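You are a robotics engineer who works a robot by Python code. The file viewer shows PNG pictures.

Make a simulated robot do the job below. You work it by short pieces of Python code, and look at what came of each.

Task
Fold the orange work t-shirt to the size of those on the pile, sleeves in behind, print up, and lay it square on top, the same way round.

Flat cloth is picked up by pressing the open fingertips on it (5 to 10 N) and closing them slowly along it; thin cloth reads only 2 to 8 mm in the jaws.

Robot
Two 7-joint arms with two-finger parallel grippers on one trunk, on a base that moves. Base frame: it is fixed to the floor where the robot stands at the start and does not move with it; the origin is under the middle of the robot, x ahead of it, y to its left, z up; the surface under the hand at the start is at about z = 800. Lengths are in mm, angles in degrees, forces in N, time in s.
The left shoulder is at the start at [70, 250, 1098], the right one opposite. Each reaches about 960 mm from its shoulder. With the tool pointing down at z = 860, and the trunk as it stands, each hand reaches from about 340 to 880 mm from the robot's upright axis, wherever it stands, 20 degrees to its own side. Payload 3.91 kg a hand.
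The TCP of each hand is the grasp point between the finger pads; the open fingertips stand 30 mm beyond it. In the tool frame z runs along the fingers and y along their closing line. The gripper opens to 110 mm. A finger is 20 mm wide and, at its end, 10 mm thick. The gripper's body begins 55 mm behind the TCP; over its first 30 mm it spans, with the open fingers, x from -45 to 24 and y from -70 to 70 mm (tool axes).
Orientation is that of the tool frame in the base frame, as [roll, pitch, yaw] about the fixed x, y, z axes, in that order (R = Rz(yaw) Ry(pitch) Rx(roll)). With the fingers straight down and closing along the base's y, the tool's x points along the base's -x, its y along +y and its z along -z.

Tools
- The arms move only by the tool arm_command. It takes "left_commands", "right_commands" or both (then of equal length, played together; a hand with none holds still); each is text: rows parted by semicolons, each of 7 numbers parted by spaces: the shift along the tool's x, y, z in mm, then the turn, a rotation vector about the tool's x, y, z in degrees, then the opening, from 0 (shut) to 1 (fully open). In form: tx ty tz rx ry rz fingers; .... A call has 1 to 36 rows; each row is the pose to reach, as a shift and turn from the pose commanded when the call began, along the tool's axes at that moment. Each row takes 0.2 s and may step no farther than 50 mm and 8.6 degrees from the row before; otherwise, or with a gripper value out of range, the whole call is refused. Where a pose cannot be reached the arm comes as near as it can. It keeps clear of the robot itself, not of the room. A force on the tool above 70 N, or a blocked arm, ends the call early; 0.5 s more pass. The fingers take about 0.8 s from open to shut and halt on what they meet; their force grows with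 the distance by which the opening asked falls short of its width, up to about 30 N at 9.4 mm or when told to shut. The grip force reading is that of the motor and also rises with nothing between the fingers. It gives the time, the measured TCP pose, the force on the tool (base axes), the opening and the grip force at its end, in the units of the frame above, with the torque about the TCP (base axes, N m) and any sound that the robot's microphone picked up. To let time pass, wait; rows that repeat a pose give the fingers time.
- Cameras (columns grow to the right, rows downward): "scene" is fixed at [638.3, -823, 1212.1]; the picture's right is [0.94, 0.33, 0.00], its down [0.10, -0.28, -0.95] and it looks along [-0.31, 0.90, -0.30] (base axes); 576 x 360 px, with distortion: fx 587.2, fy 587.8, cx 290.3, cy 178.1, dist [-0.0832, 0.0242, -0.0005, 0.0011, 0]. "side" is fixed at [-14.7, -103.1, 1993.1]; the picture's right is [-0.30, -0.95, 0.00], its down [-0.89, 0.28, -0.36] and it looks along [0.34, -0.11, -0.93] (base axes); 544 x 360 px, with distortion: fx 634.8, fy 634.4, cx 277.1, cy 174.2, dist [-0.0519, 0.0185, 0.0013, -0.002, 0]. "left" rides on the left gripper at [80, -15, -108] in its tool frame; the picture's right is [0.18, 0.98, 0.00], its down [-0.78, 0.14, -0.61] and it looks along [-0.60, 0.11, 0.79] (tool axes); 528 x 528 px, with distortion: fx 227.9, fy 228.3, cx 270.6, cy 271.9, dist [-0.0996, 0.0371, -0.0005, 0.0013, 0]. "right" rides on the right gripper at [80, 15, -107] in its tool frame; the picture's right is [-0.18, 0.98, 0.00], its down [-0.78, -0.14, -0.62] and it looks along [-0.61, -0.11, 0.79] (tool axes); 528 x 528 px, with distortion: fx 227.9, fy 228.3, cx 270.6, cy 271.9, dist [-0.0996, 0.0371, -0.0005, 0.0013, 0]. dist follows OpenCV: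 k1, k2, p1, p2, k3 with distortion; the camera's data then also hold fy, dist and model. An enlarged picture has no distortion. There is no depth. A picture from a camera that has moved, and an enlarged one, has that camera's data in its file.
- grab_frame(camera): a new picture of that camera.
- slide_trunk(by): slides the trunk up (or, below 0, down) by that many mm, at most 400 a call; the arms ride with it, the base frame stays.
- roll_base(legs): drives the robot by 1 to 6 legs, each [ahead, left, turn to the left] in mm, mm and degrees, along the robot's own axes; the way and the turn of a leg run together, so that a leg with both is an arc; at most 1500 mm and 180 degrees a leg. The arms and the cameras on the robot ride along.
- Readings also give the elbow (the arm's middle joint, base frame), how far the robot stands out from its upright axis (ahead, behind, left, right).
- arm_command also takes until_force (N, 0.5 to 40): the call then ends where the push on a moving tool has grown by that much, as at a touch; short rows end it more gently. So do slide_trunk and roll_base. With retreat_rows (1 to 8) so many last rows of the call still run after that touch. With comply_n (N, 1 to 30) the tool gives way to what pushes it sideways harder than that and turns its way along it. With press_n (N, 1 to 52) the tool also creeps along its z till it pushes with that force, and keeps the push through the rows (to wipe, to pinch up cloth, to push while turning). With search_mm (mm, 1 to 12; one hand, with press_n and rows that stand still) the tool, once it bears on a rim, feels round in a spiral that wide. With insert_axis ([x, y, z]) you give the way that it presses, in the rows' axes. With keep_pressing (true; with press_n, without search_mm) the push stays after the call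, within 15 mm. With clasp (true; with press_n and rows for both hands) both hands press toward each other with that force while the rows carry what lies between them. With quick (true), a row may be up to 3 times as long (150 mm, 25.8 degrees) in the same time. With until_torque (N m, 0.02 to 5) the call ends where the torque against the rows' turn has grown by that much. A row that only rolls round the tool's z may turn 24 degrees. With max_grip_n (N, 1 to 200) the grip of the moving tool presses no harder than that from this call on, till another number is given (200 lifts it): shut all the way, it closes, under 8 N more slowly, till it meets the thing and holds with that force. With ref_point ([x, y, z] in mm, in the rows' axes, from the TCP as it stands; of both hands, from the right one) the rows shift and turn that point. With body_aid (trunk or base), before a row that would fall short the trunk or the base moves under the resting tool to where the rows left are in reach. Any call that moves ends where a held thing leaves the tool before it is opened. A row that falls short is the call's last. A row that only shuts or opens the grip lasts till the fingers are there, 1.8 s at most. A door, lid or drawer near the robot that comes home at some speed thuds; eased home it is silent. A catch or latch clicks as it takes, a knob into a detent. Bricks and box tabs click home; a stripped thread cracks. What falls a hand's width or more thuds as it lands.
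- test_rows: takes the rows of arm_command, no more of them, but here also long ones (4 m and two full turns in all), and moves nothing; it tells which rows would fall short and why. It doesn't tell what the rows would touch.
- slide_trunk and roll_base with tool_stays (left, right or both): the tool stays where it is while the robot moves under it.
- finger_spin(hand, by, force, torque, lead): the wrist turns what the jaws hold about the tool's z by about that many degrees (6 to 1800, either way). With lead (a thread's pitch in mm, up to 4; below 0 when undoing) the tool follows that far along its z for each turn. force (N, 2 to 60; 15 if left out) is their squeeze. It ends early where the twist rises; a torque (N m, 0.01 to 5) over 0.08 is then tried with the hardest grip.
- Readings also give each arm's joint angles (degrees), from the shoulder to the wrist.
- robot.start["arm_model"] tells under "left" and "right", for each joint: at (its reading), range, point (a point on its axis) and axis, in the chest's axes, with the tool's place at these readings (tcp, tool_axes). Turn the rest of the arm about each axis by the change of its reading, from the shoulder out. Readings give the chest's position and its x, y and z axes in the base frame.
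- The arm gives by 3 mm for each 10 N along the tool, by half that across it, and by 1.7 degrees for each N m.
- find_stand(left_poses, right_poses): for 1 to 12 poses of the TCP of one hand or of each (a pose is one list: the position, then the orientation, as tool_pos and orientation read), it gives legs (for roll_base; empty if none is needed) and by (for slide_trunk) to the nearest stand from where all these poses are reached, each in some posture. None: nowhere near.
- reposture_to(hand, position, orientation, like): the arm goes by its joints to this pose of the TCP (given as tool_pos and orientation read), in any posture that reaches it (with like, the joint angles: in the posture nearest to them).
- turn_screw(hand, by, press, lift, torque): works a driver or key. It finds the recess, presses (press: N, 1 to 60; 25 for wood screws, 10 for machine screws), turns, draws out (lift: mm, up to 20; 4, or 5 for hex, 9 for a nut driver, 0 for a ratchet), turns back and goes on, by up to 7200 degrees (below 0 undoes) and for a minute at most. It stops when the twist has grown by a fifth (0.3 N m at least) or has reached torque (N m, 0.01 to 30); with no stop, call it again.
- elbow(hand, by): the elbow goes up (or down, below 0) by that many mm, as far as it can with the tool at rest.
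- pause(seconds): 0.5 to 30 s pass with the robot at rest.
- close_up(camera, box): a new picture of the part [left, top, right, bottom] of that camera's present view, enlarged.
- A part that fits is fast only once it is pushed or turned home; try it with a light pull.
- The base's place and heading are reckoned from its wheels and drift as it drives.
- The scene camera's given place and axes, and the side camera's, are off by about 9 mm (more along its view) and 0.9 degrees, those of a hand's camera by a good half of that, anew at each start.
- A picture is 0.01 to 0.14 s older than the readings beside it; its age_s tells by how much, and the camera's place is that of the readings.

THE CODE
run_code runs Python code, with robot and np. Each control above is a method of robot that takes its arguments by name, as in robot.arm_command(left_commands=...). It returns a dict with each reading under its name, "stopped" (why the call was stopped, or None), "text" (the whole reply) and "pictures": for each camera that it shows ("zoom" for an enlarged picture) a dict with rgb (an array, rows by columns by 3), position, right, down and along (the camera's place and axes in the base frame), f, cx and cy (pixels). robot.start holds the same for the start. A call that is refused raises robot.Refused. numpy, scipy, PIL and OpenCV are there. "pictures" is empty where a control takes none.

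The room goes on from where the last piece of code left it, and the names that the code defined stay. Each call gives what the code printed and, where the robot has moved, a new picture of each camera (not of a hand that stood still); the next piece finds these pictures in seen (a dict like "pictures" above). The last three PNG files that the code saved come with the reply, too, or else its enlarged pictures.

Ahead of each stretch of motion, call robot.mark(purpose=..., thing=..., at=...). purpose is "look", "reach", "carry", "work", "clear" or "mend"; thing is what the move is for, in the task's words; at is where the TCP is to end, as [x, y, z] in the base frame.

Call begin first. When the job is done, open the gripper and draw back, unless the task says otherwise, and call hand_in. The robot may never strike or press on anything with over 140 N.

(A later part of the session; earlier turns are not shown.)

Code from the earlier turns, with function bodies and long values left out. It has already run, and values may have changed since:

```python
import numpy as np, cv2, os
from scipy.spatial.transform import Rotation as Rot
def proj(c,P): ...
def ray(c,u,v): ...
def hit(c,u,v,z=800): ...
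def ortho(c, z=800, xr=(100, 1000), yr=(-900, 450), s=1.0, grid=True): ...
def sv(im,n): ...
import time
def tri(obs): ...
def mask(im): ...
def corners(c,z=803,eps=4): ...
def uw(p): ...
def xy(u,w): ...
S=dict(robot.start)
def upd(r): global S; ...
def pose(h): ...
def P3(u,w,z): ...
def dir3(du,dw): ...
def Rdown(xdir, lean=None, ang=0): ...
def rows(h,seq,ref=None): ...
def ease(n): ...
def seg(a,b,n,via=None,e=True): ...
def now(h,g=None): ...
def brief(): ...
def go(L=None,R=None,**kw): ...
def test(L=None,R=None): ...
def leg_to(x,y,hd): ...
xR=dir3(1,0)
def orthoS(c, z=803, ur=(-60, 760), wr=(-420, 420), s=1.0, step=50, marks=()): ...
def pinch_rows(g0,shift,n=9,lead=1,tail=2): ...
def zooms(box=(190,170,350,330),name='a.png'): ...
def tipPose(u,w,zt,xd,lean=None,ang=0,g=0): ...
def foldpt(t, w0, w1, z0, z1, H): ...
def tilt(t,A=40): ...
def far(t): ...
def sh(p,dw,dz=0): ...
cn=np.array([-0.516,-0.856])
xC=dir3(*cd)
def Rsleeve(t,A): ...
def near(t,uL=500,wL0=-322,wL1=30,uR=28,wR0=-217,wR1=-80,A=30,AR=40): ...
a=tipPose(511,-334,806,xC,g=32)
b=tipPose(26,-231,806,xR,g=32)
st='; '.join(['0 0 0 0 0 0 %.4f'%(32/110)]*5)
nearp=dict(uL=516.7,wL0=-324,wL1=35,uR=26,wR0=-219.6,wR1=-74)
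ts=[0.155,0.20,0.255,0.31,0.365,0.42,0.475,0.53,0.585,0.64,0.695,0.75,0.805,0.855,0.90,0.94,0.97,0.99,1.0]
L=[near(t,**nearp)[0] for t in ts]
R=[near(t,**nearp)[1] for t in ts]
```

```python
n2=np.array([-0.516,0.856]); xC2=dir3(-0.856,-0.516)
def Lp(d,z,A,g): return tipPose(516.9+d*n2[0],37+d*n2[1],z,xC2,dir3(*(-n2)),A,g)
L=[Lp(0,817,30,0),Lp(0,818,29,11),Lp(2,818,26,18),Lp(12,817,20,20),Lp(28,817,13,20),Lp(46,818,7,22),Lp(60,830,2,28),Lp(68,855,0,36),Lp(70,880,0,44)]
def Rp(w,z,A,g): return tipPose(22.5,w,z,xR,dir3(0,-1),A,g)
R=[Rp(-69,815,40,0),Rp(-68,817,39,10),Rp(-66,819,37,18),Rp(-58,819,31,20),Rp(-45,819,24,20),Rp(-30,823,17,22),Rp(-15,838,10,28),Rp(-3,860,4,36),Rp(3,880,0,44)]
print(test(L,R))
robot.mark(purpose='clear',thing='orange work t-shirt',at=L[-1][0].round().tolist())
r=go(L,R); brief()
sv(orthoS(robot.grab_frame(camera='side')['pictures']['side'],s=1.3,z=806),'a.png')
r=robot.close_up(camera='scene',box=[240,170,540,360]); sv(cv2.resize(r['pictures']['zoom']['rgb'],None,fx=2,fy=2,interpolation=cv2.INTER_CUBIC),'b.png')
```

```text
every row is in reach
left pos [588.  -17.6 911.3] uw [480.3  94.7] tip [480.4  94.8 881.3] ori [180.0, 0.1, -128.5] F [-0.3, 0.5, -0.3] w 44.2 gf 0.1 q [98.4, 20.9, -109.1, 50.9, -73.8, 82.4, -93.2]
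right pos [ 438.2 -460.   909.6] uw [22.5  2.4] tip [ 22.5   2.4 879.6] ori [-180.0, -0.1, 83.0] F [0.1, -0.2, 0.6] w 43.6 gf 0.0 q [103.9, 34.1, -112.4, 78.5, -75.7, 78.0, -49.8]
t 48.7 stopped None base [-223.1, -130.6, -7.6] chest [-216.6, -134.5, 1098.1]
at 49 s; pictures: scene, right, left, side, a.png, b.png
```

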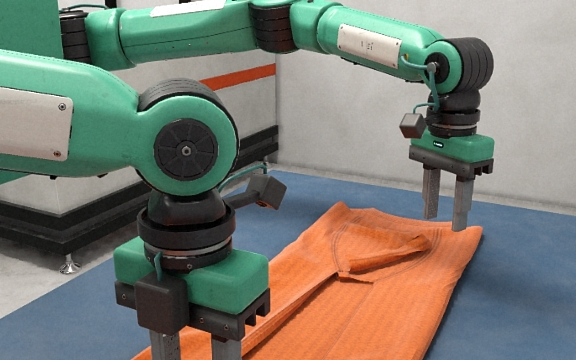

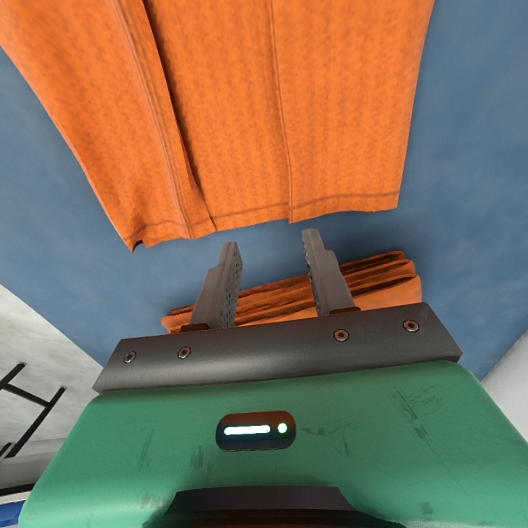

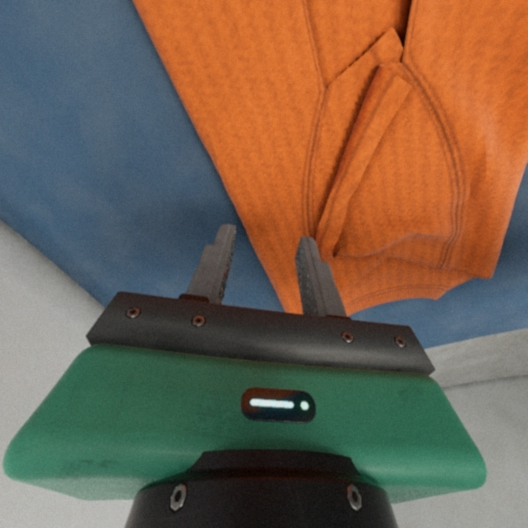

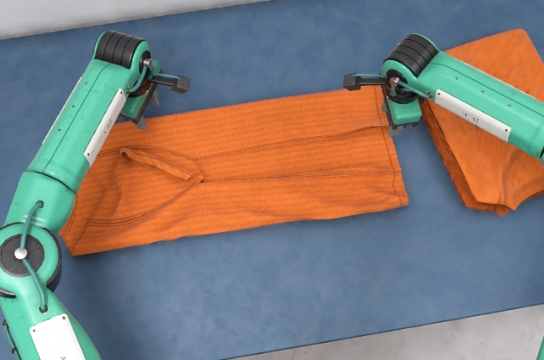

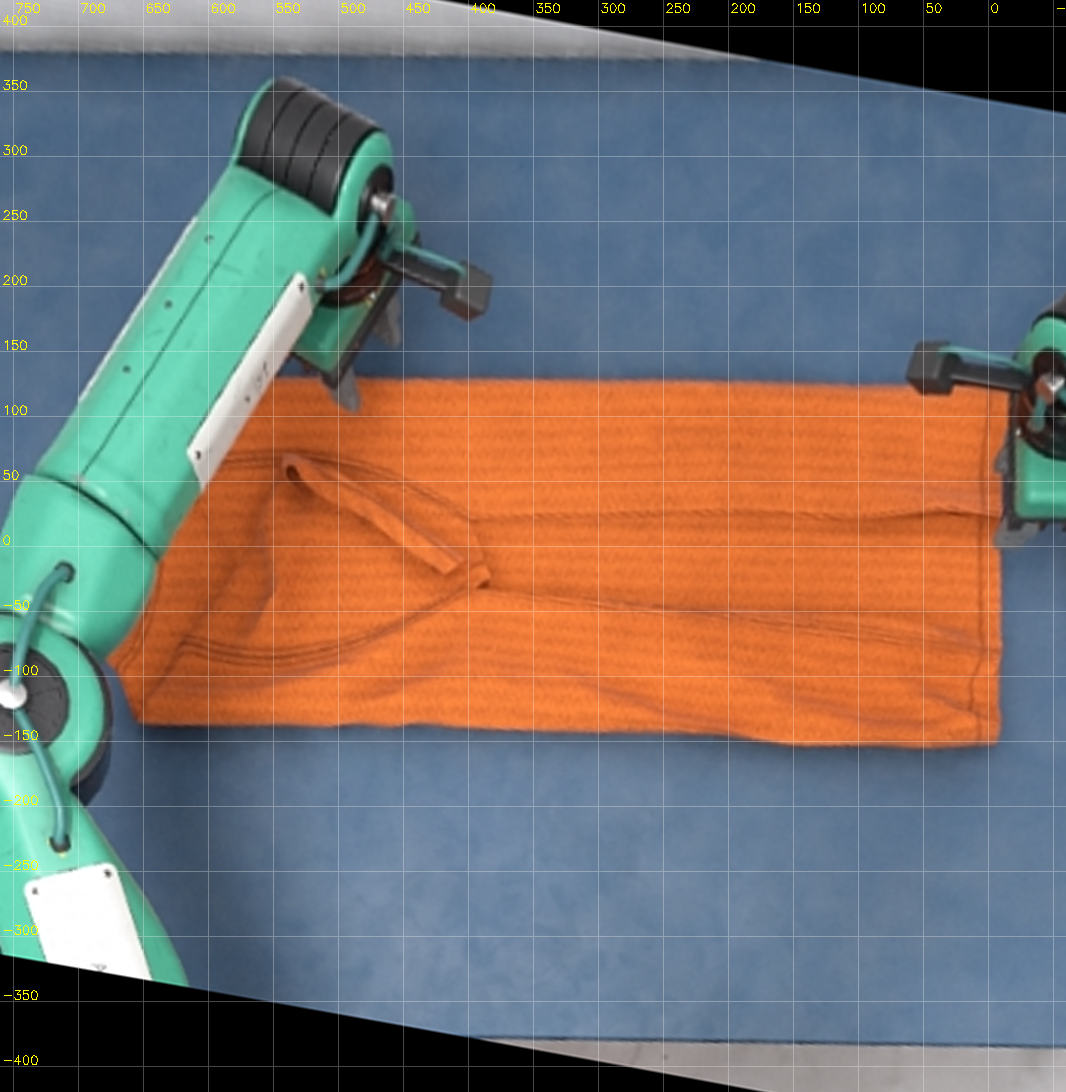

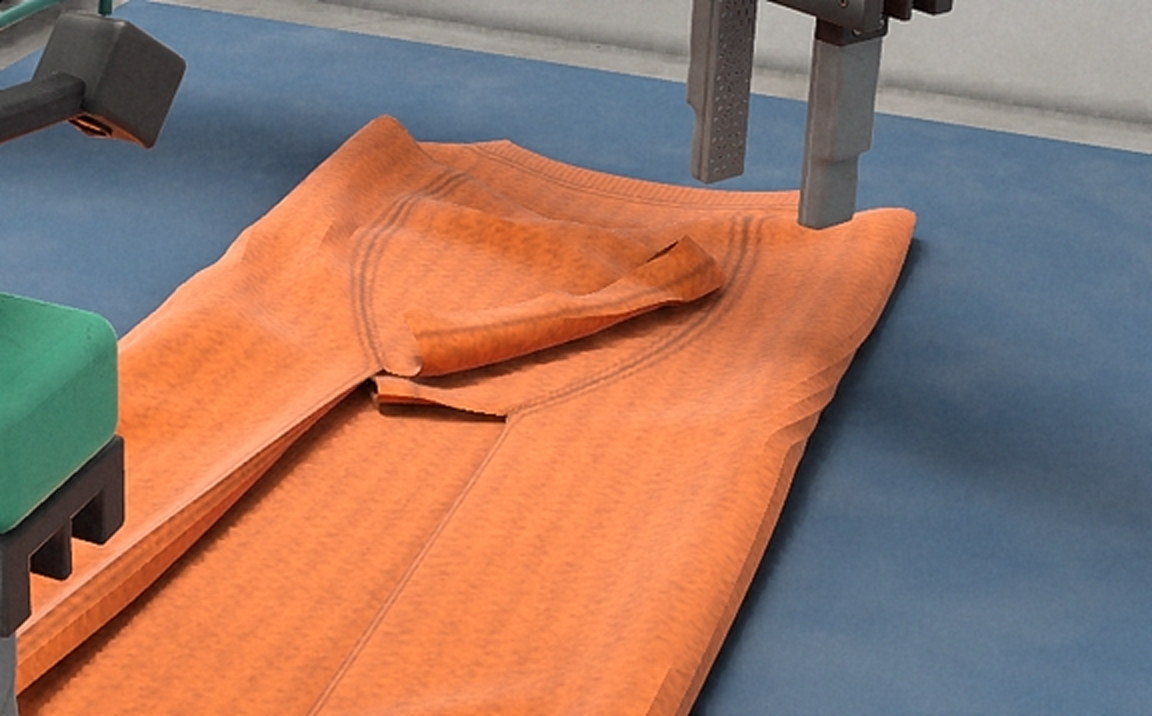

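```python
def equiv(p,base):
    bx,by,bh=S['robot x, y, heading']; x,y,h=base
    Rz=Rot.from_euler('z',bh-h,degrees=True)
    q=Rz.apply(p[0]-np.array([x,y,0]))+np.array([bx,by,0])
    return (q,Rz*p[1],p[2])
xW=dir3(0,1)
def half(t,wl,wr,u0=32,u1=660,A=35,H=275,xd=None):
    u,z=foldpt(t,u0,u1,804,828,H); xd=xW if xd is None else xd
    return tipPose(u,wl,z,xd,dir3(-1,0),tilt(t,A)),tipPose(u,wr,z,xd,dir3(-1,0),tilt(t,A))
def trial(base,wl,wr,A=35,xd=None,ts=(0,.15,.3,.45,.6,.75,.9,1)):
    xd_=xW if xd is None else xd
    L=[equiv(tipPose(40,wl,890,xd_),base)]+[equiv(half(t,wl,wr,A=A,xd=xd)[0],base) for t in ts]
    R=[equiv(tipPose(40,wr,890,xd_),base)]+[equiv(half(t,wl,wr,A=A,xd=xd)[1],base) for t in ts]
    return test(L,R)
for uc,wc,h,wl,wr in [(330,-490,-7.3,90,-110),(350,-480,-7.3,90,-110),(300,-500,-7.3,90,-110),(440,-490,-7.3,-110,90),(400,-490,-7.3,-110,90),(250,-500,15,-110,90),(300,-500,10,-110,90),(450,-520,-30,90,-110)]:
    print(uc,wc,h,wl,wr,trial((*xy(uc,wc),h),wl,wr));print()
```

```text
330 -490 -7.3 90 -110 left hand would fall short: row 1, 2, 3 (row 1: joint 2 at its end (1 is at the shoulder); short by 28.0 mm and 6.0 degrees; another posture of the arm reaches the last pose; with body_aid the robot looks for a place from which the rows are in reach)
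right hand would fall short: row 8, 9 (row 8: the arm would meet the robot's body; short by 112.0 mm and 7.0 degrees; no clear posture reaches the last pose from here; it does with the base 0.0 mm ahead and 200.0 to the left; with body_aid the robot looks for a place from which the rows are in reach)

350 -480 -7.3 90 -110 left hand would fall short: row 1, 2, 3 (row 1: joint 2 at its end (1 is at the shoulder); short by 47.0 mm and 10.0 degrees; another posture of the arm reaches the last pose; with body_aid the robot looks for a place from which the rows are in reach)
right hand would fall short: row 8, 9 (row 8: joint 2, 6 at its end (1 is at the shoulder); short by 80.0 mm and 5.0 degrees; no clear posture reaches the last pose from here; it does with the base 0.0 mm ahead and 200.0 to the left; with body_aid the robot looks for a place from which the rows are in reach)

300 -500 -7.3 90 -110 left hand would fall short: row 2 (row 2: joint 2 at its end (1 is at the shoulder); short by 28.0 mm and 0.0 degrees; another posture of the arm reaches the last pose; with body_aid the robot looks for a place from which the rows are in reach)
right hand would fall short: row 7, 8, 9 (row 7: the arm would meet the robot's body; short by 10.0 mm and 1.0 degrees; no clear posture reaches the last pose from here; it does with the base 0.0 mm ahead and 200.0 to the left; with body_aid the robot looks for a place from which the rows are in reach)

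440 -490 -7.3 -110 90 left hand would fall short: row 1, 2, 3 (row 1: joint 2 at its end (1 is at the shoulder); short by 119.0 mm and 19.0 degrees; another posture of the arm reaches the last pose; with body_aid the robot looks for a place from which the rows are in reach)
right hand would fall short: row 8, 9 (row 8: joint 2, 6 at its end (1 is at the shoulder); short by 12.0 mm and 1.0 degrees; no clear posture reaches the last pose from here; it does with the base 71.0 mm ahead and 71.0 to the left; it does with the tool turned by [19.0, -20.0, 12.0] degrees about the base axes; with body_aid the robot looks for a place from which the rows are in reach)

400 -490 -7.3 -110 90 left hand would fall short: row 1, 2, 3 (row 1: joint 2 at its end (1 is at the shoulder); short by 73.0 mm and 12.0 degrees; another posture of the arm reaches the last pose; with body_aid the robot looks for a place from which the rows are in reach)
right hand would fall short: row 8, 9 (row 8: joint 2, 6 at its end (1 is at the shoulder); short by 57.0 mm and 4.0 degrees; no clear posture reaches the last pose from here; it does with the base 141.0 mm ahead and 141.0 to the left; with body_aid the robot looks for a place from which the rows are in reach)

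250 -500 15 -110 90 left hand would fall short: row 1, 2, 3 (row 1: joint 2 at its end (1 is at the shoulder); short by 75.0 mm and 9.0 degrees; another posture of the arm reaches the last pose; with body_aid the robot looks for a place from which the rows are in reach)
right hand would fall short: row 8, 9 (row 8: joint 2, 6 at its end (1 is at the shoulder); short by 44.0 mm and 3.0 degrees; no clear posture reaches the last pose from here; it does with the base 200.0 mm ahead and 0.0 to the left; with body_aid the robot looks for a place from which the rows are in reach)

300 -500 10 -110 90 left hand would fall short: row 1, 2, 3 (row 1: joint 2 at its end (1 is at the shoulder); short by 94.0 mm and 12.0 degrees; another posture of the arm reaches the last pose; with body_aid the robot looks for a place from which the rows are in reach)
right hand would fall short: row 8, 9 (row 8: joint 2, 6 at its end (1 is at the shoulder); short by 26.0 mm and 2.0 degrees; no clear posture reaches the last pose from here; it does with the base 141.0 mm ahead and 141.0 to the left; with body_aid the robot looks for a place from which the rows are in reach)

450 -520 -30 90 -110 right hand would fall short: row 7, 8, 9 (row 7: the arm would meet the robot's body; short by 20.0 mm and 1.0 degrees; no clear posture reaches the last pose from here; it does with the base 0.0 mm ahead and 300.0 to the left; with body_aid the robot looks for a place from which the rows are in reach)
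at 49 s; pictures: scene, side
```

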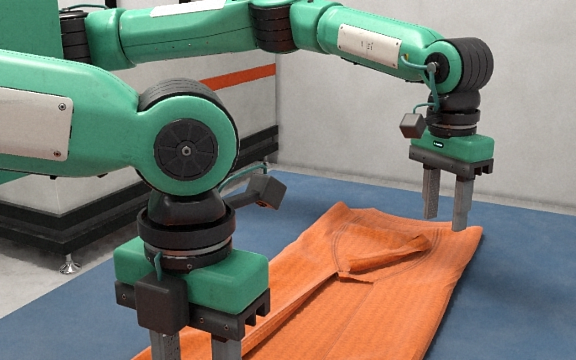

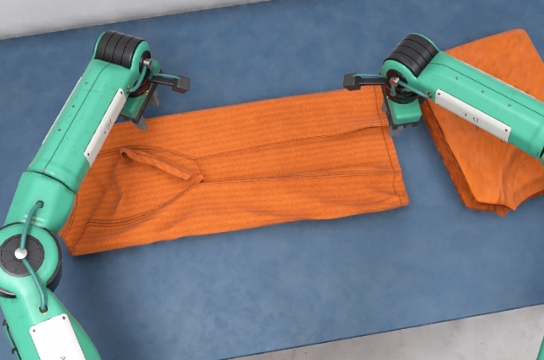

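```python
import re
def short(tx): return 'OK' if 'every row' in tx else ' | '.join(re.sub(r'; (another|no clear|with body|it does).*','',l)[:120] for l in tx.split('\n'))
def trial2(base,poses):
    return short(test([equiv(p[0],base) for p in poses],[equiv(p[1],base) for p in poses]))
wl,wr=-108,88
def pair(u,z,A=0): return tipPose(u,wl,z,xW,dir3(-1,0),A),tipPose(u,wr,z,xW,dir3(-1,0),A)
PA=[pair(40,890)]+[half(t,wl,wr) for t in (0,.15,.3,.45,.5)]
PB=[half(t,wl,wr) for t in (.5,.6,.75,.9,1)]+[pair(700,890,10),pair(350,900),pair(350,805),pair(400,1000),pair(450,1200)]
t0=time.time()
for uc,wc,h in [(262,-692,-7.6),(262,-600,-7.3),(220,-600,-7.3),(180,-600,-7.3),(200,-560,-7.3),(160,-560,-7.3),(260,-600,-15),(300,-590,-22)]:
    print('A',uc,wc,h,trial2((*xy(uc,wc),h),PA))
for uc,wc,h in [(560,-560,-7.3),(520,-560,-7.3),(520,-520,-7.3),(480,-560,0),(440,-560,8),(400,-560,15),(460,-530,5),(500,-560,2)]:
    print('B',uc,wc,h,trial2((*xy(uc,wc),h),PB))
print(time.time()-t0)
```

```text
A 262 -692 -7.6 right hand would fall short: row 5, 6 (row 5: the arm is stretched; short by 77.0 mm and 6.0 degrees
A 262 -600 -7.3 OK
A 220 -600 -7.3 right hand would fall short: row 6 (row 6: the arm would meet the robot's body; short by 15.0 mm and 1.0 degrees; the la
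A 180 -600 -7.3 right hand would fall short: row 5, 6 (row 5: the arm would meet the robot's body; short by 12.0 mm and 1.0 degrees
A 200 -560 -7.3 OK
A 160 -560 -7.3 right hand would fall short: row 6 (row 6: joint 2 at its end (1 is at the shoulder); short by 33.0 mm and 3.0 degrees
A 260 -600 -15 right hand would fall short: row 5, 6 (row 5: the arm would meet the robot's body; short by 8.0 mm and 1.0 degrees
A 300 -590 -22 right hand would fall short: row 5, 6 (row 5: the arm would meet the robot's body; short by 26.0 mm and 2.0 degrees
B 560 -560 -7.3 right hand would fall short: row 5 (row 5: joint 2 at its end (1 is at the shoulder); short by 9.0 mm and 0.0 degrees
B 520 -560 -7.3 right hand would fall short: row 5, 6 (row 5: joint 2 at its end (1 is at the shoulder); short by 67.0 mm and 2.0 degree
B 520 -520 -7.3 right hand would fall short: row 5, 6 (row 5: joint 2, 6 at its end (1 is at the shoulder); short by 30.0 mm and 1.0 deg
B 480 -560 0 right hand would fall short: row 5, 6 (row 5: joint 2, 6 at its end (1 is at the shoulder); short by 33.0 mm and 1.0 deg
B 440 -560 8 right hand would fall short: row 5 (row 5: joint 2 at its end (1 is at the shoulder); short by 11.0 mm and 0.0 degrees
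B 400 -560 15 OK
B 460 -530 5 OK
B 500 -560 2 OK
7.240782260894775
at 49 s; pictures: scene, side
```

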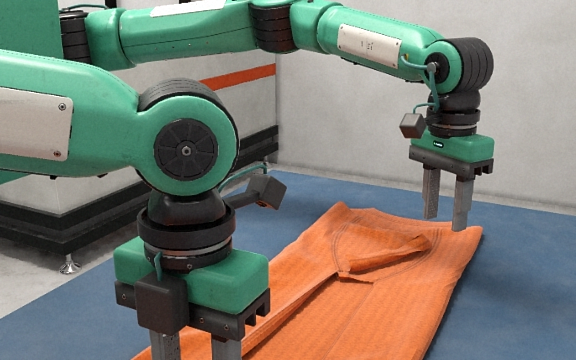

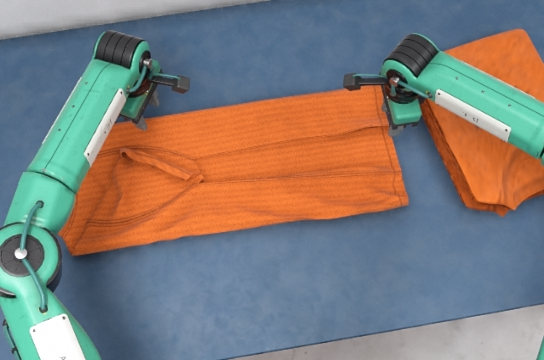

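```python
for b in [(255,-585,-7.5),(245,-575,-7.5)]: print('A',b,trial2((*xy(*b[:2]),b[2]),PA))
for b in [(450,-550,12),(440,-545,10),(430,-550,15)]: print('B',b,trial2((*xy(*b[:2]),b[2]),PB))
robot.mark(purpose='reach',thing='orange work t-shirt (hem corners)',at=P3(35,wl,885).round().tolist())
r=upd(robot.roll_base(legs=[leg_to(*xy(250,-580),-7.6)]))
a=tipPose(35,wl,855,xW,g=44); b=tipPose(35,wr,855,xW,g=44)
L=seg(now('left'),a,20,via=tipPose(260,-110,940,xW)[0]); R=seg(now('right'),b,14)+[b]*6
tx=test(L,R); print(tx)
if 'every row' in tx:
    r=go(L,R); brief()
    pl=robot.grab_frame(camera='left')['pictures']['left']; pr=robot.grab_frame(camera='right')['pictures']['right']
    sv(np.hstack([orthoS(pl,z=808,ur=(-80,200),wr=(-240,20),s=2.5,step=20),orthoS(pr,z=808,ur=(-80,200),wr=(-60,200),s=2.5,step=20)]),'a.png')
```

```text
A (255, -585, -7.5) OK
A (245, -575, -7.5) OK
B (450, -550, 12) OK
B (440, -545, 10) OK
B (430, -550, 15) OK
every row is in reach
left pos [ 330.3 -433.6  885.1] uw [  35. -108.] tip [  35.  -108.   855.1] ori [-179.9, -0.1, -7.5] F [0.0, 0.4, 0.2] w 44.2 gf 0.0 q [110.7, -15.2, -114.8, 82.1, -64.0, 64.9, 86.9]
right pos [ 525.2 -458.   884.3] uw [35.5 88.4] tip [ 35.6  88.4 854.3] ori [-179.9, 0.1, -7.1] F [0.4, 0.0, 0.4] w 43.6 gf 0.1 q [106.4, 32.4, -119.2, 84.9, -73.7, 71.7, 45.8]
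t 55.8 stopped None base [-112.2, -163.1, -7.4] chest [-105.7, -165.7, 1099.0]
at 56 s; pictures: scene, right, left, side, a.png
```

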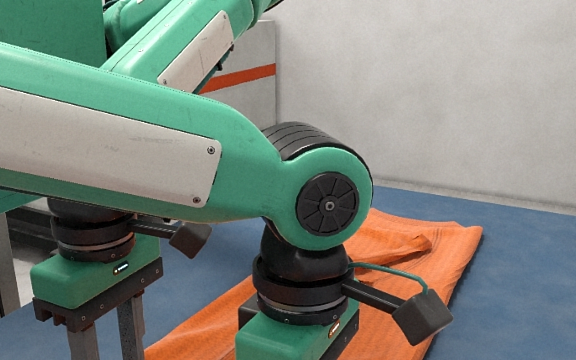

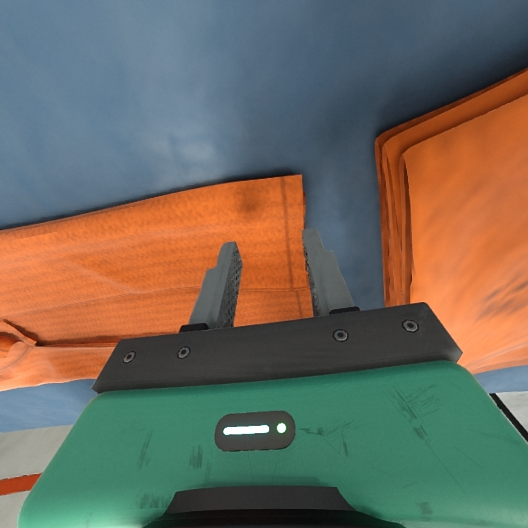

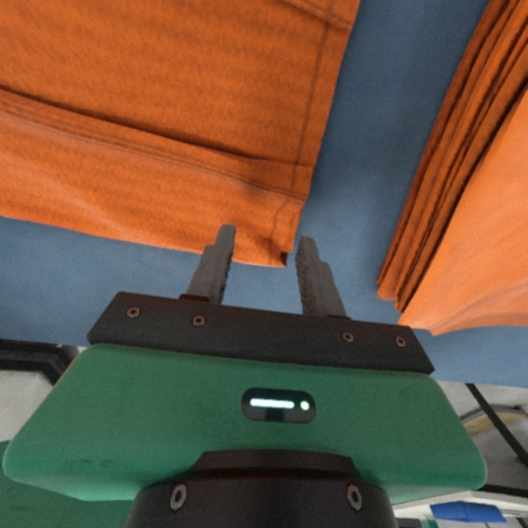

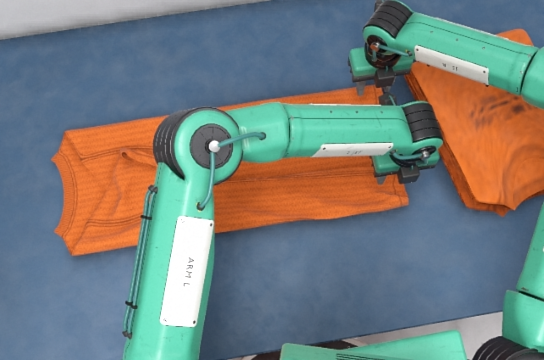

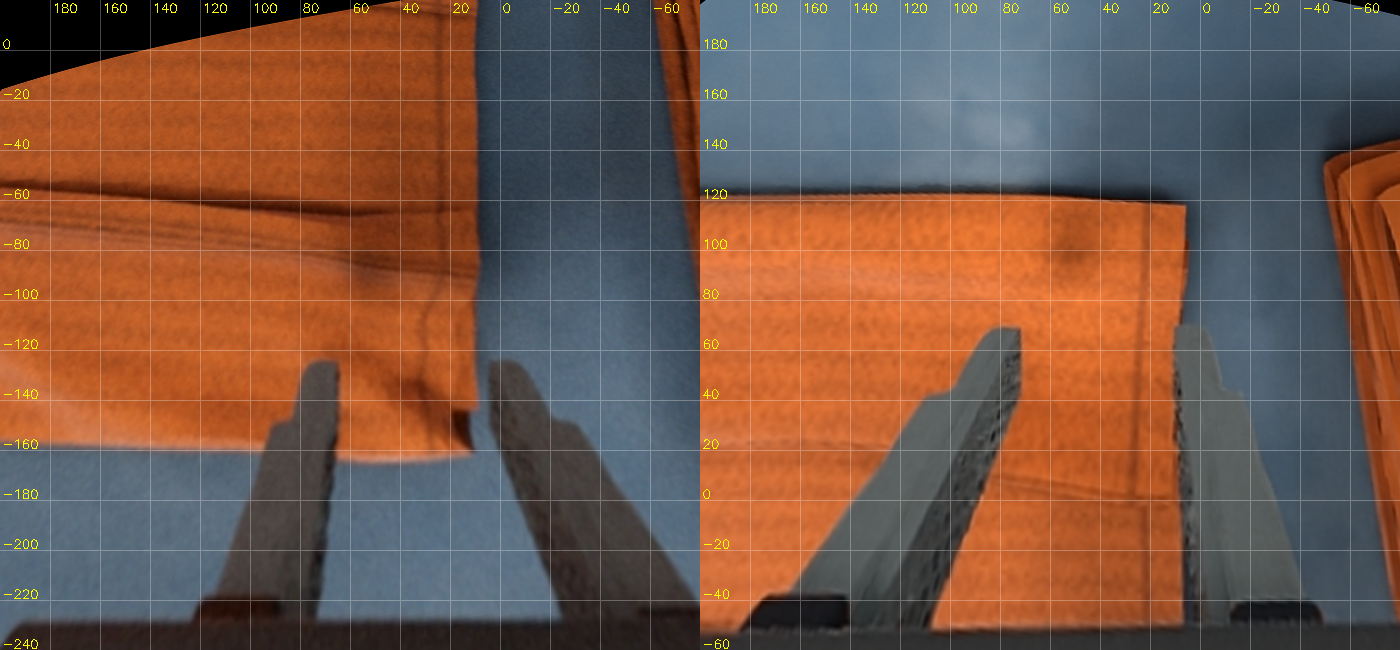

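```python
wl,wr=-116,84
a=tipPose(39,wl,811,xW,g=44); b=tipPose(38,wr,811,xW,g=44)
robot.mark(purpose='reach',thing='orange work t-shirt (hem corners)',at=P3(39,wl,834).round().tolist())
r=go(seg(now('left'),a,4),seg(now('right'),b,4))
robot.mark(purpose='work',thing='orange work t-shirt (pinch hem corners)',at=P3(55,wl,834).round().tolist())
st='; '.join(['0 0 0 0 0 0 0.4']*5)
r=upd(robot.arm_command(left_commands=st,right_commands=st,press_n=8)); brief()
print(pose('left')[1].apply([0,1,0])@dir3(1,0),pose('right')[1].apply([0,1,0])@dir3(1,0))
if min(S['left_ft_force'][2],S['right_ft_force'][2])>3.5:
    r=upd(robot.arm_command(left_commands=pinch_rows(44,-16,tail=3),right_commands=pinch_rows(44,-16,tail=3),press_n=8)); brief()
zooms()
```

```text
left pos [ 323.4 -428.9  833.2] uw [  38.7 -115.5] tip [  38.6 -115.6  803.2] ori [179.8, 0.3, -7.0] F [0.1, 1.0, 6.8] w 44.2 gf 0.2 q [106.2, -15.9, -117.9, 82.6, -67.7, 61.2, 89.3]
right pos [ 521.5 -454.9  833. ] uw [38.1 84.3] tip [ 38.2  84.3 803. ] ori [-179.9, 0.1, -7.6] F [-1.2, -0.6, 7.0] w 43.9 gf 0.3 q [102.8, 31.4, -121.5, 84.6, -75.8, 66.9, 47.3]
t 58.5 stopped None base [-112.3, -163.1, -7.4] chest [-106.8, -165.2, 1098.3]
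-0.9999801042914134 -0.9999847532319509
left pos [ 325.1 -414.3  832.8] uw [  53.4 -115.6] tip [  53.3 -115.6  802.8] ori [179.7, -0.1, -7.1] F [-0.5, -1.7, 10.0] w 7.6 gf 5.3 q [106.9, -14.1, -118.4, 85.6, -68.6, 60.0, 90.2]
right pos [ 523.  -439.8  832.7] uw [53.3 83.9] tip [ 53.3  84.1 802.7] ori [-180.0, -0.3, -7.6] F [0.7, -2.0, 6.6] w 6.3 gf 2.9 q [102.6, 29.9, -121.2, 84.5, -76.1, 66.7, 49.1]
t 61.3 stopped None base [-112.2, -163.1, -7.4] chest [-106.8, -165.5, 1098.2]
at 61 s; pictures: scene, right, left, side, a.png
```

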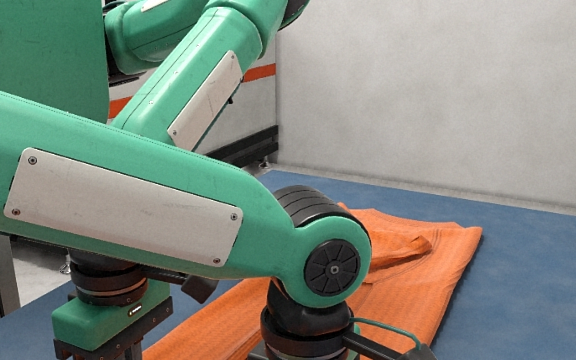

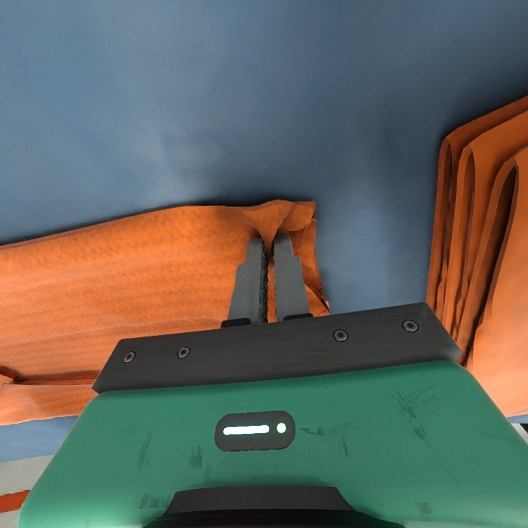

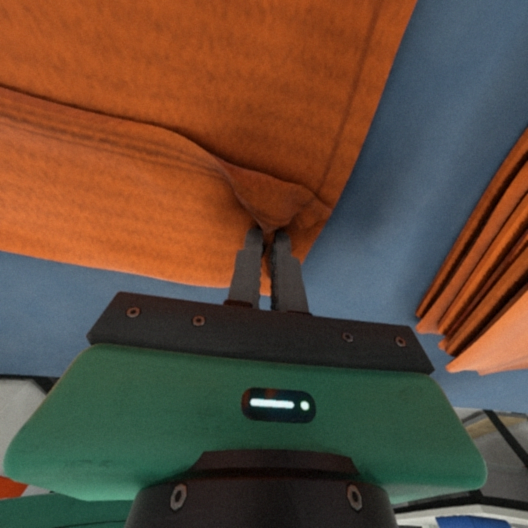

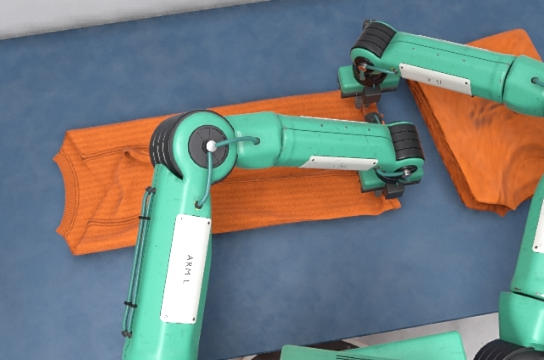

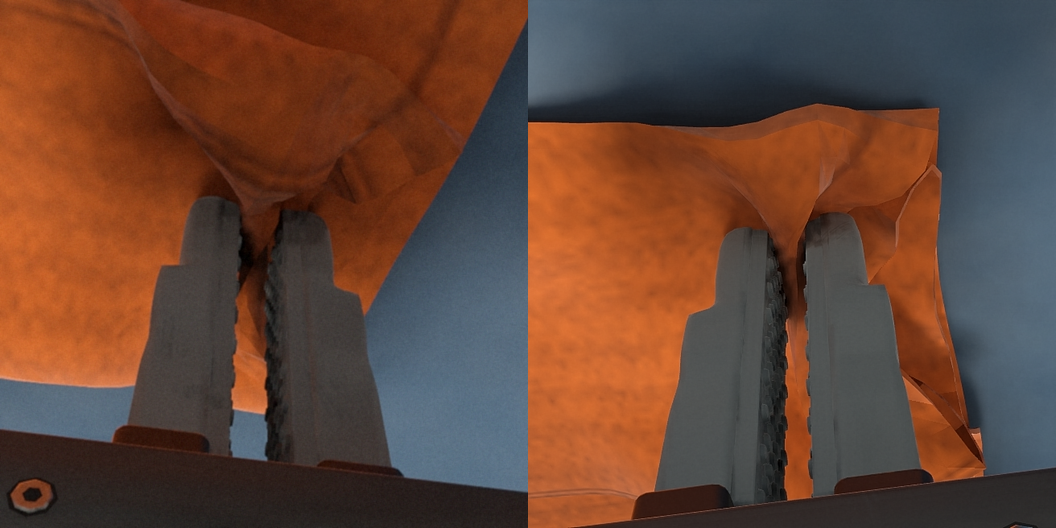

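```python
robot.mark(purpose='mend',thing='orange work t-shirt (pinch the hem corners anew, at the side folds)',at=P3(40,-139,833).round().tolist())
un='; '.join('0 %.2f 0 0 0 0 %.4f'%(14*i/6,(8+36*i/6)/110) for i in range(1,7))
r=upd(robot.arm_command(left_commands=un,right_commands=un,press_n=4)); brief()
wl,wr=-139,108
def hop(h,u,w,g=46):
    p,R_=pose(h); u0,w0=uw(p)
    return [tipPose(u0,w0,818,xW,g=44),tipPose((u0+u)/2,w0+0.2*(w-w0),832,xW,g=g),tipPose(u,w0+0.8*(w-w0),834,xW,g=g),tipPose(u,w,826,xW,g=g)]
r=go(hop('left',42,wl),hop('right',41,wr)); brief()
pl=robot.grab_frame(camera='left')['pictures']['left']; pr=robot.grab_frame(camera='right')['pictures']['right']
sv(np.hstack([orthoS(pl,z=808,ur=(-80,200),wr=(-240,20),s=2.5,step=20),orthoS(pr,z=808,ur=(-80,200),wr=(-60,200),s=2.5,step=20)]),'a.png')
zooms((170,130,370,330),'b.png')
```

```text
left pos [ 323.5 -426.6  833.4] uw [  41.  -115.7] tip [  41.  -115.5  803.4] ori [179.9, -0.2, -7.0] F [0.6, 1.2, 4.2] w 43.6 gf 0.1 q [106.5, -15.8, -118.0, 83.3, -68.2, 61.0, 90.0]
right pos [ 521.7 -452.3  832.9] uw [40.7 84.2] tip [ 40.8  84.4 802.9] ori [-179.9, -0.3, -7.6] F [-0.2, 0.8, 4.8] w 43.6 gf 0.1 q [102.7, 31.4, -121.2, 84.9, -76.4, 66.7, 47.9]
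t 63.1 stopped None base [-112.2, -163.1, -7.4] chest [-106.3, -165.1, 1098.2]
left pos [ 300.2 -423.4  854.1] uw [  41.3 -139.2] tip [  41.1 -139.3  824.1] ori [179.8, 0.3, -7.5] F [0.0, 0.5, -0.1] w 46.9 gf 0.0 q [109.3, -15.2, -115.9, 87.6, -67.4, 61.3, 92.6]
right pos [ 545.5 -455.4  854. ] uw [ 40.7 108.2] tip [ 40.7 108.1 824. ] ori [180.0, 0.3, -7.1] F [0.2, -0.2, 0.4] w 46.9 gf 0.0 q [102.9, 29.6, -119.3, 79.5, -74.0, 70.3, 43.8]
t 64.2 stopped None base [-112.2, -163.1, -7.4] chest [-105.3, -166.0, 1098.2]
at 64 s; pictures: scene, right, left, side, a.png, b.png
```

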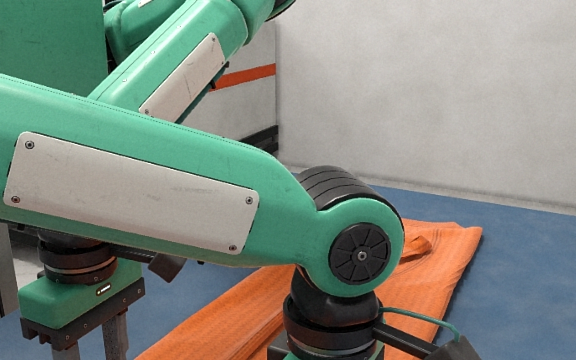

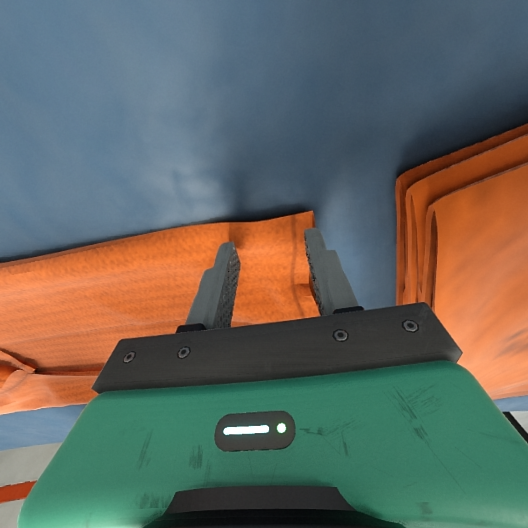

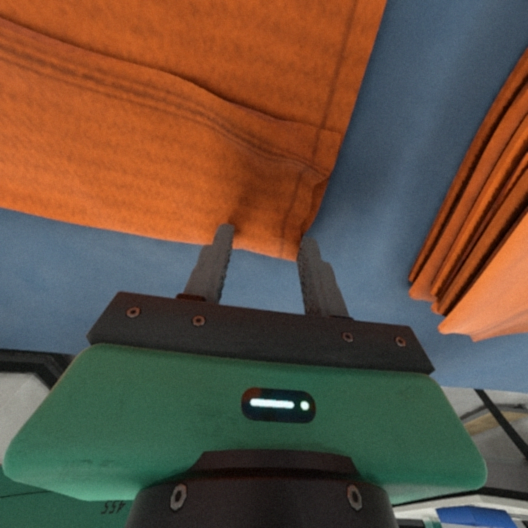

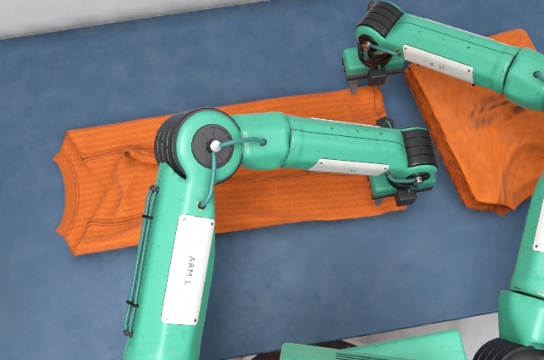

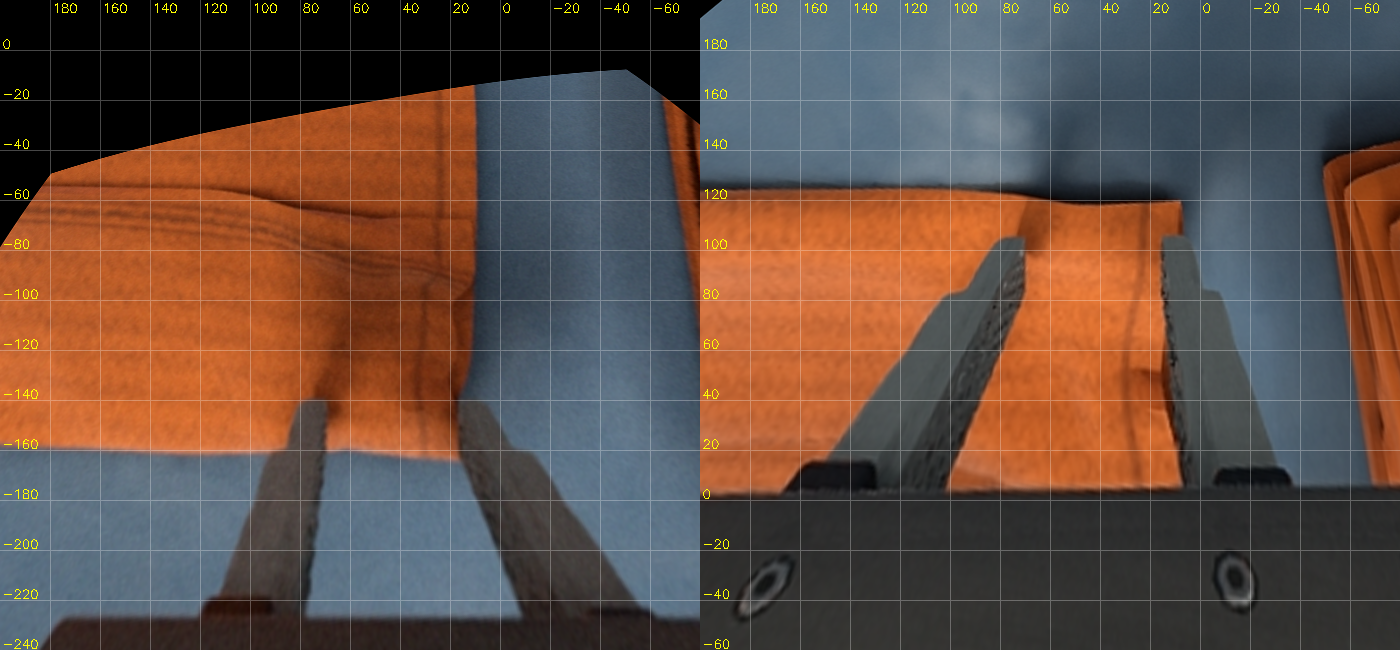

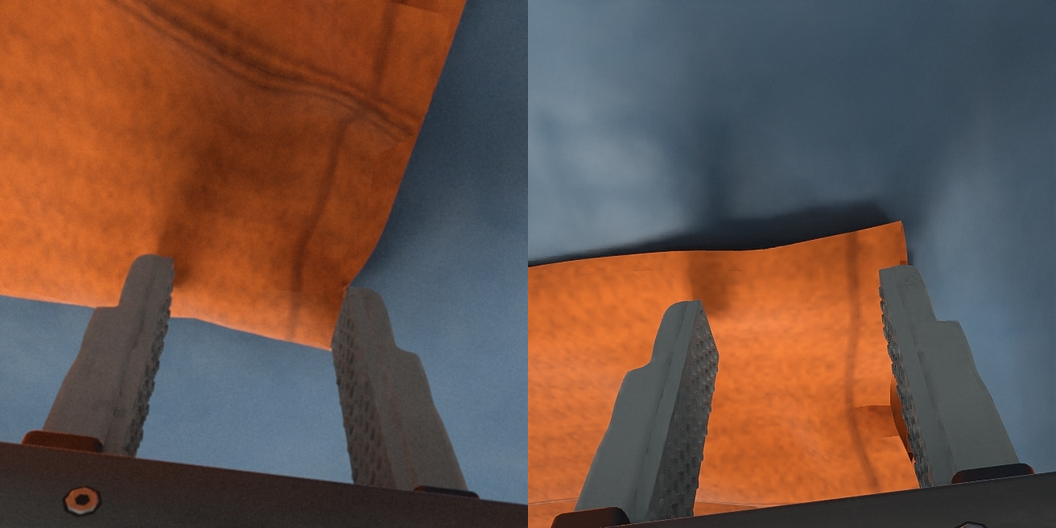

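```python
wl,wr=-141,107
a=tipPose(49,wl,808,xW,g=47); b=tipPose(43,wr,808,xW,g=47)
robot.mark(purpose='mend',thing='orange work t-shirt (pinch the hem corners anew, at the side folds)',at=P3(64,wl,833).round().tolist())
r=go(seg(now('left'),a,2),seg(now('right'),b,2))
st='; '.join(['0 0 0 0 0 0 %.4f'%(47/110)]*4)
r=upd(robot.arm_command(left_commands=st,right_commands=st,press_n=9)); brief()
if min(S['left_ft_force'][2],S['right_ft_force'][2])>3.5:
    r=upd(robot.arm_command(left_commands=pinch_rows(47,-16,n=10,tail=3),right_commands=pinch_rows(47,-16,n=10,tail=3),press_n=9)); brief()
zooms()
```

```text
left pos [ 299.5 -414.8  832.7] uw [  49.7 -141. ] tip [  49.6 -140.8  802.7] ori [179.9, -0.3, -7.0] F [-1.0, 1.8, 9.0] w 46.5 gf 0.0 q [108.0, -15.3, -118.0, 88.5, -69.3, 59.2, 94.2]
right pos [ 544.  -453.3  831.9] uw [ 42.6 106.5] tip [ 42.5 106.5 801.9] ori [179.9, -0.1, -7.5] F [0.2, -0.8, 8.3] w 46.9 gf 0.0 q [100.9, 29.2, -119.8, 79.1, -75.4, 68.2, 44.8]
t 66.0 stopped None base [-112.3, -163.1, -7.4] chest [-107.1, -164.9, 1098.4]
left pos [ 301.5 -400.6  833. ] uw [  64.  -140.8] tip [  64.1 -140.7  803. ] ori [-179.9, -0.2, -7.1] F [-0.4, -1.8, 9.0] w 5.9 gf 5.6 q [108.5, -13.5, -118.4, 90.9, -69.8, 58.6, 94.4]
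right pos [ 546.4 -437.7  831.6] uw [ 58.4 106.9] tip [ 58.3 107.  801.6] ori [-180.0, -0.2, -7.4] F [-0.2, -2.2, 8.6] w 5.6 gf 3.6 q [100.6, 27.6, -119.4, 78.8, -75.4, 68.2, 45.9]
t 69.0 stopped None base [-112.3, -163.1, -7.4] chest [-107.1, -165.4, 1098.2]
at 69 s; pictures: scene, right, left, side, a.png
```

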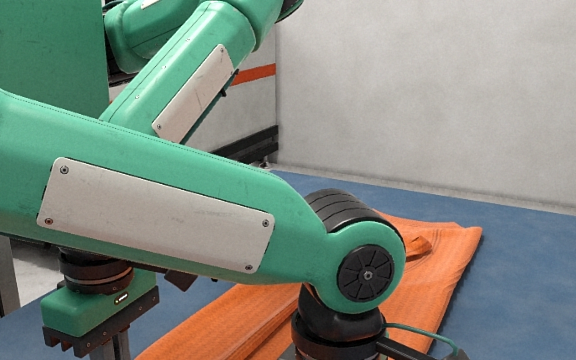

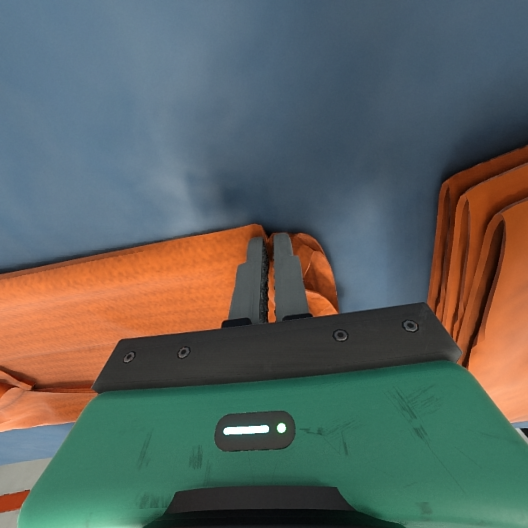

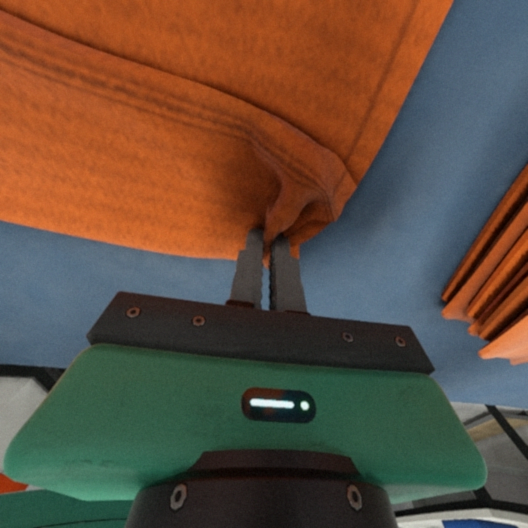

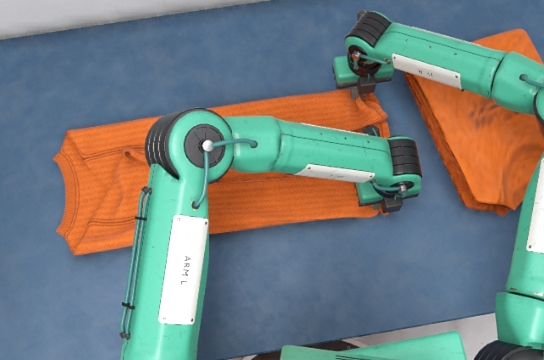

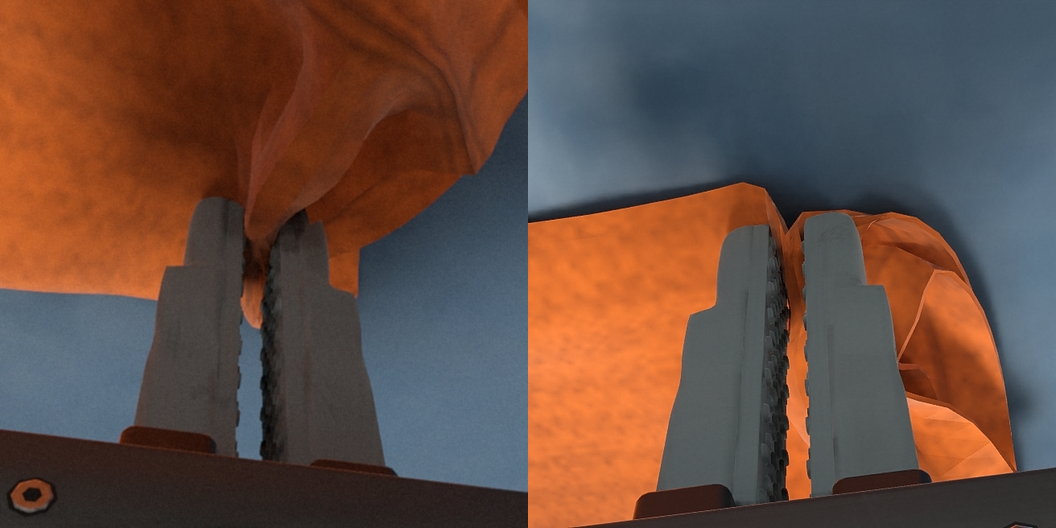

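```python
def half2(t,A=38,u1=648,H=255):
    sft=12*t
    u,z=foldpt(t,64,u1-4,803,832,H); a=tipPose(u,-141+sft-2*min(1,5*t),z,xW,dir3(-1,0),tilt(t,A))
    u,z=foldpt(t,58.3,u1+2,802,832,H); b=tipPose(u,107+sft+2*min(1,5*t),z,xW,dir3(-1,0),tilt(t,A))
    return a,b
ts=[0.004,0.015,0.035,0.065,0.10,0.14,0.18,0.22,0.26,0.30,0.34,0.38,0.42,0.455,0.48,0.49]
L=[half2(t)[0] for t in ts];R=[half2(t)[1] for t in ts]
tx=test(L,R);print(tx)
if 'every row' in tx:
    robot.mark(purpose='work',thing='orange work t-shirt (fold hem up to the shoulders)',at=L[-1][0].round().tolist())
    r=go(L,R); brief()
```

```text
every row is in reach
left pos [ 343.6 -111.5 1098.2] uw [ 356.1 -135.8] tip [ 350.5 -135.9 1068.7] ori [169.2, 0.2, -7.4] F [0.3, 0.1, 0.0] w 3.3 gf 29.5 q [130.3, 40.3, -105.5, 118.8, -54.9, 76.1, 72.8]
right pos [ 592.1 -144.1 1095.2] uw [355.4 114.9] tip [ 349.4  114.8 1065.8] ori [168.6, 0.2, -7.2] F [0.0, -0.7, -0.1] w 3.3 gf 29.9 q [112.0, -19.6, -110.5, 26.7, -64.5, 104.5, 42.7]
t 73.4 stopped None base [-112.2, -163.1, -7.4] chest [-105.2, -162.6, 1097.9]
at 74 s; pictures: scene, right, left, side
```

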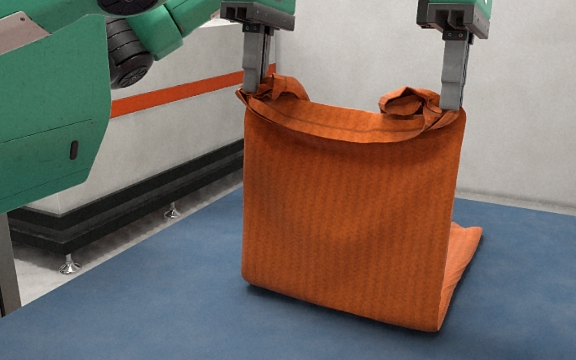

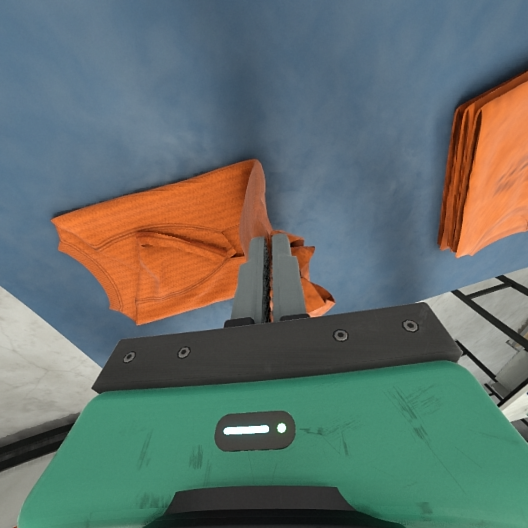

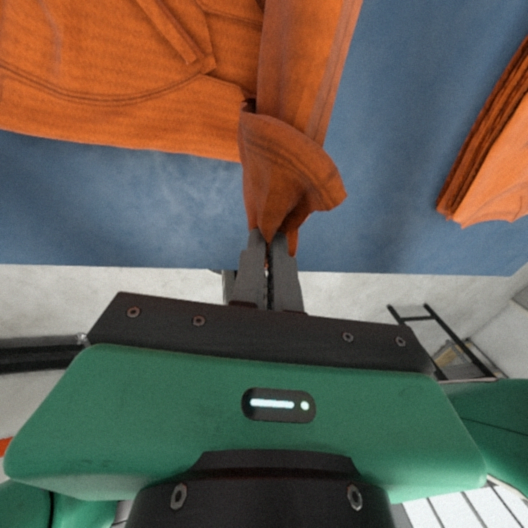

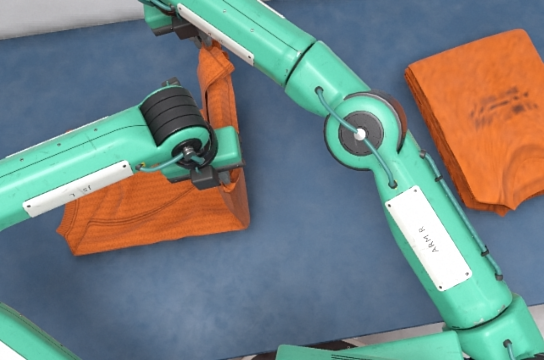

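```python
PB=[half2(t) for t in (.49,.6,.75,.9,1)]+[half2(1,A=45,u1=670)]
for b in [(450,-550,12),(470,-550,12),(470,-540,15),(490,-545,10)]: print('B',b,trial2((*xy(*b[:2]),b[2]),PB))
leg=leg_to(*xy(470,-545),13); print(leg)
print('B',trial2((*xy(470,-545),13),PB))
robot.mark(purpose='work',thing='orange work t-shirt (fold hem up to the shoulders)',at=half2(1)[0][0].round().tolist())
r=upd(robot.roll_base(legs=[leg],tool_stays='both')); print(r['text'][:300]); brief()
```

```text
B (450, -550, 12) right hand would fall short: row 6 (row 6: joint 2 at its end (1 is at the shoulder); short by 17.0 mm and 5.0 degrees
B (470, -550, 12) right hand would fall short: row 6 (row 6: joint 2 at its end (1 is at the shoulder); short by 6.0 mm and 2.0 degrees
B (470, -540, 15) OK
B (490, -545, 10) OK
[74.83904266789476, 213.13918861736653, 20.4]
B OK
t: 79.4
left_tool_pos: [345.5, -113.8, 1097.9]
left_orientation: [168.9, 0.1, -6.8]
left_ft_force: [-0.2, -0.1, -0.1]
left_ft_torque: [0.06, -0.06, 0.01]
left_gripper_width: 3.3
left_grasp_force: 29.3
left_joint angles: [127.2, -10.9, -93.1, 90.3, -50.5, 69.9, 76.3]
left_elbow: [289.9, 286.9, 1334.1
left pos [ 345.5 -113.8 1097.9] uw [ 354.1 -133.6] tip [ 348.3 -133.6 1068.5] ori [168.9, 0.1, -6.8] F [-0.2, -0.1, -0.1] w 3.3 gf 29.3 q [127.2, -10.9, -93.1, 90.3, -50.5, 69.9, 76.3]
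right pos [ 594.2 -144.5 1094.5] uw [355.2 117. ] tip [ 349.5  117.  1065.1] ori [169.0, 0.0, -6.9] F [0.1, -0.3, 0.1] w 3.3 gf 29.8 q [130.7, 46.7, -120.1, 95.2, -68.9, 99.0, 61.0]
t 79.4 stopped None base [-42.7, 48.8, 13.4] chest [-40.5, 47.6, 1099.1]
at 80 s; pictures: scene, side
```

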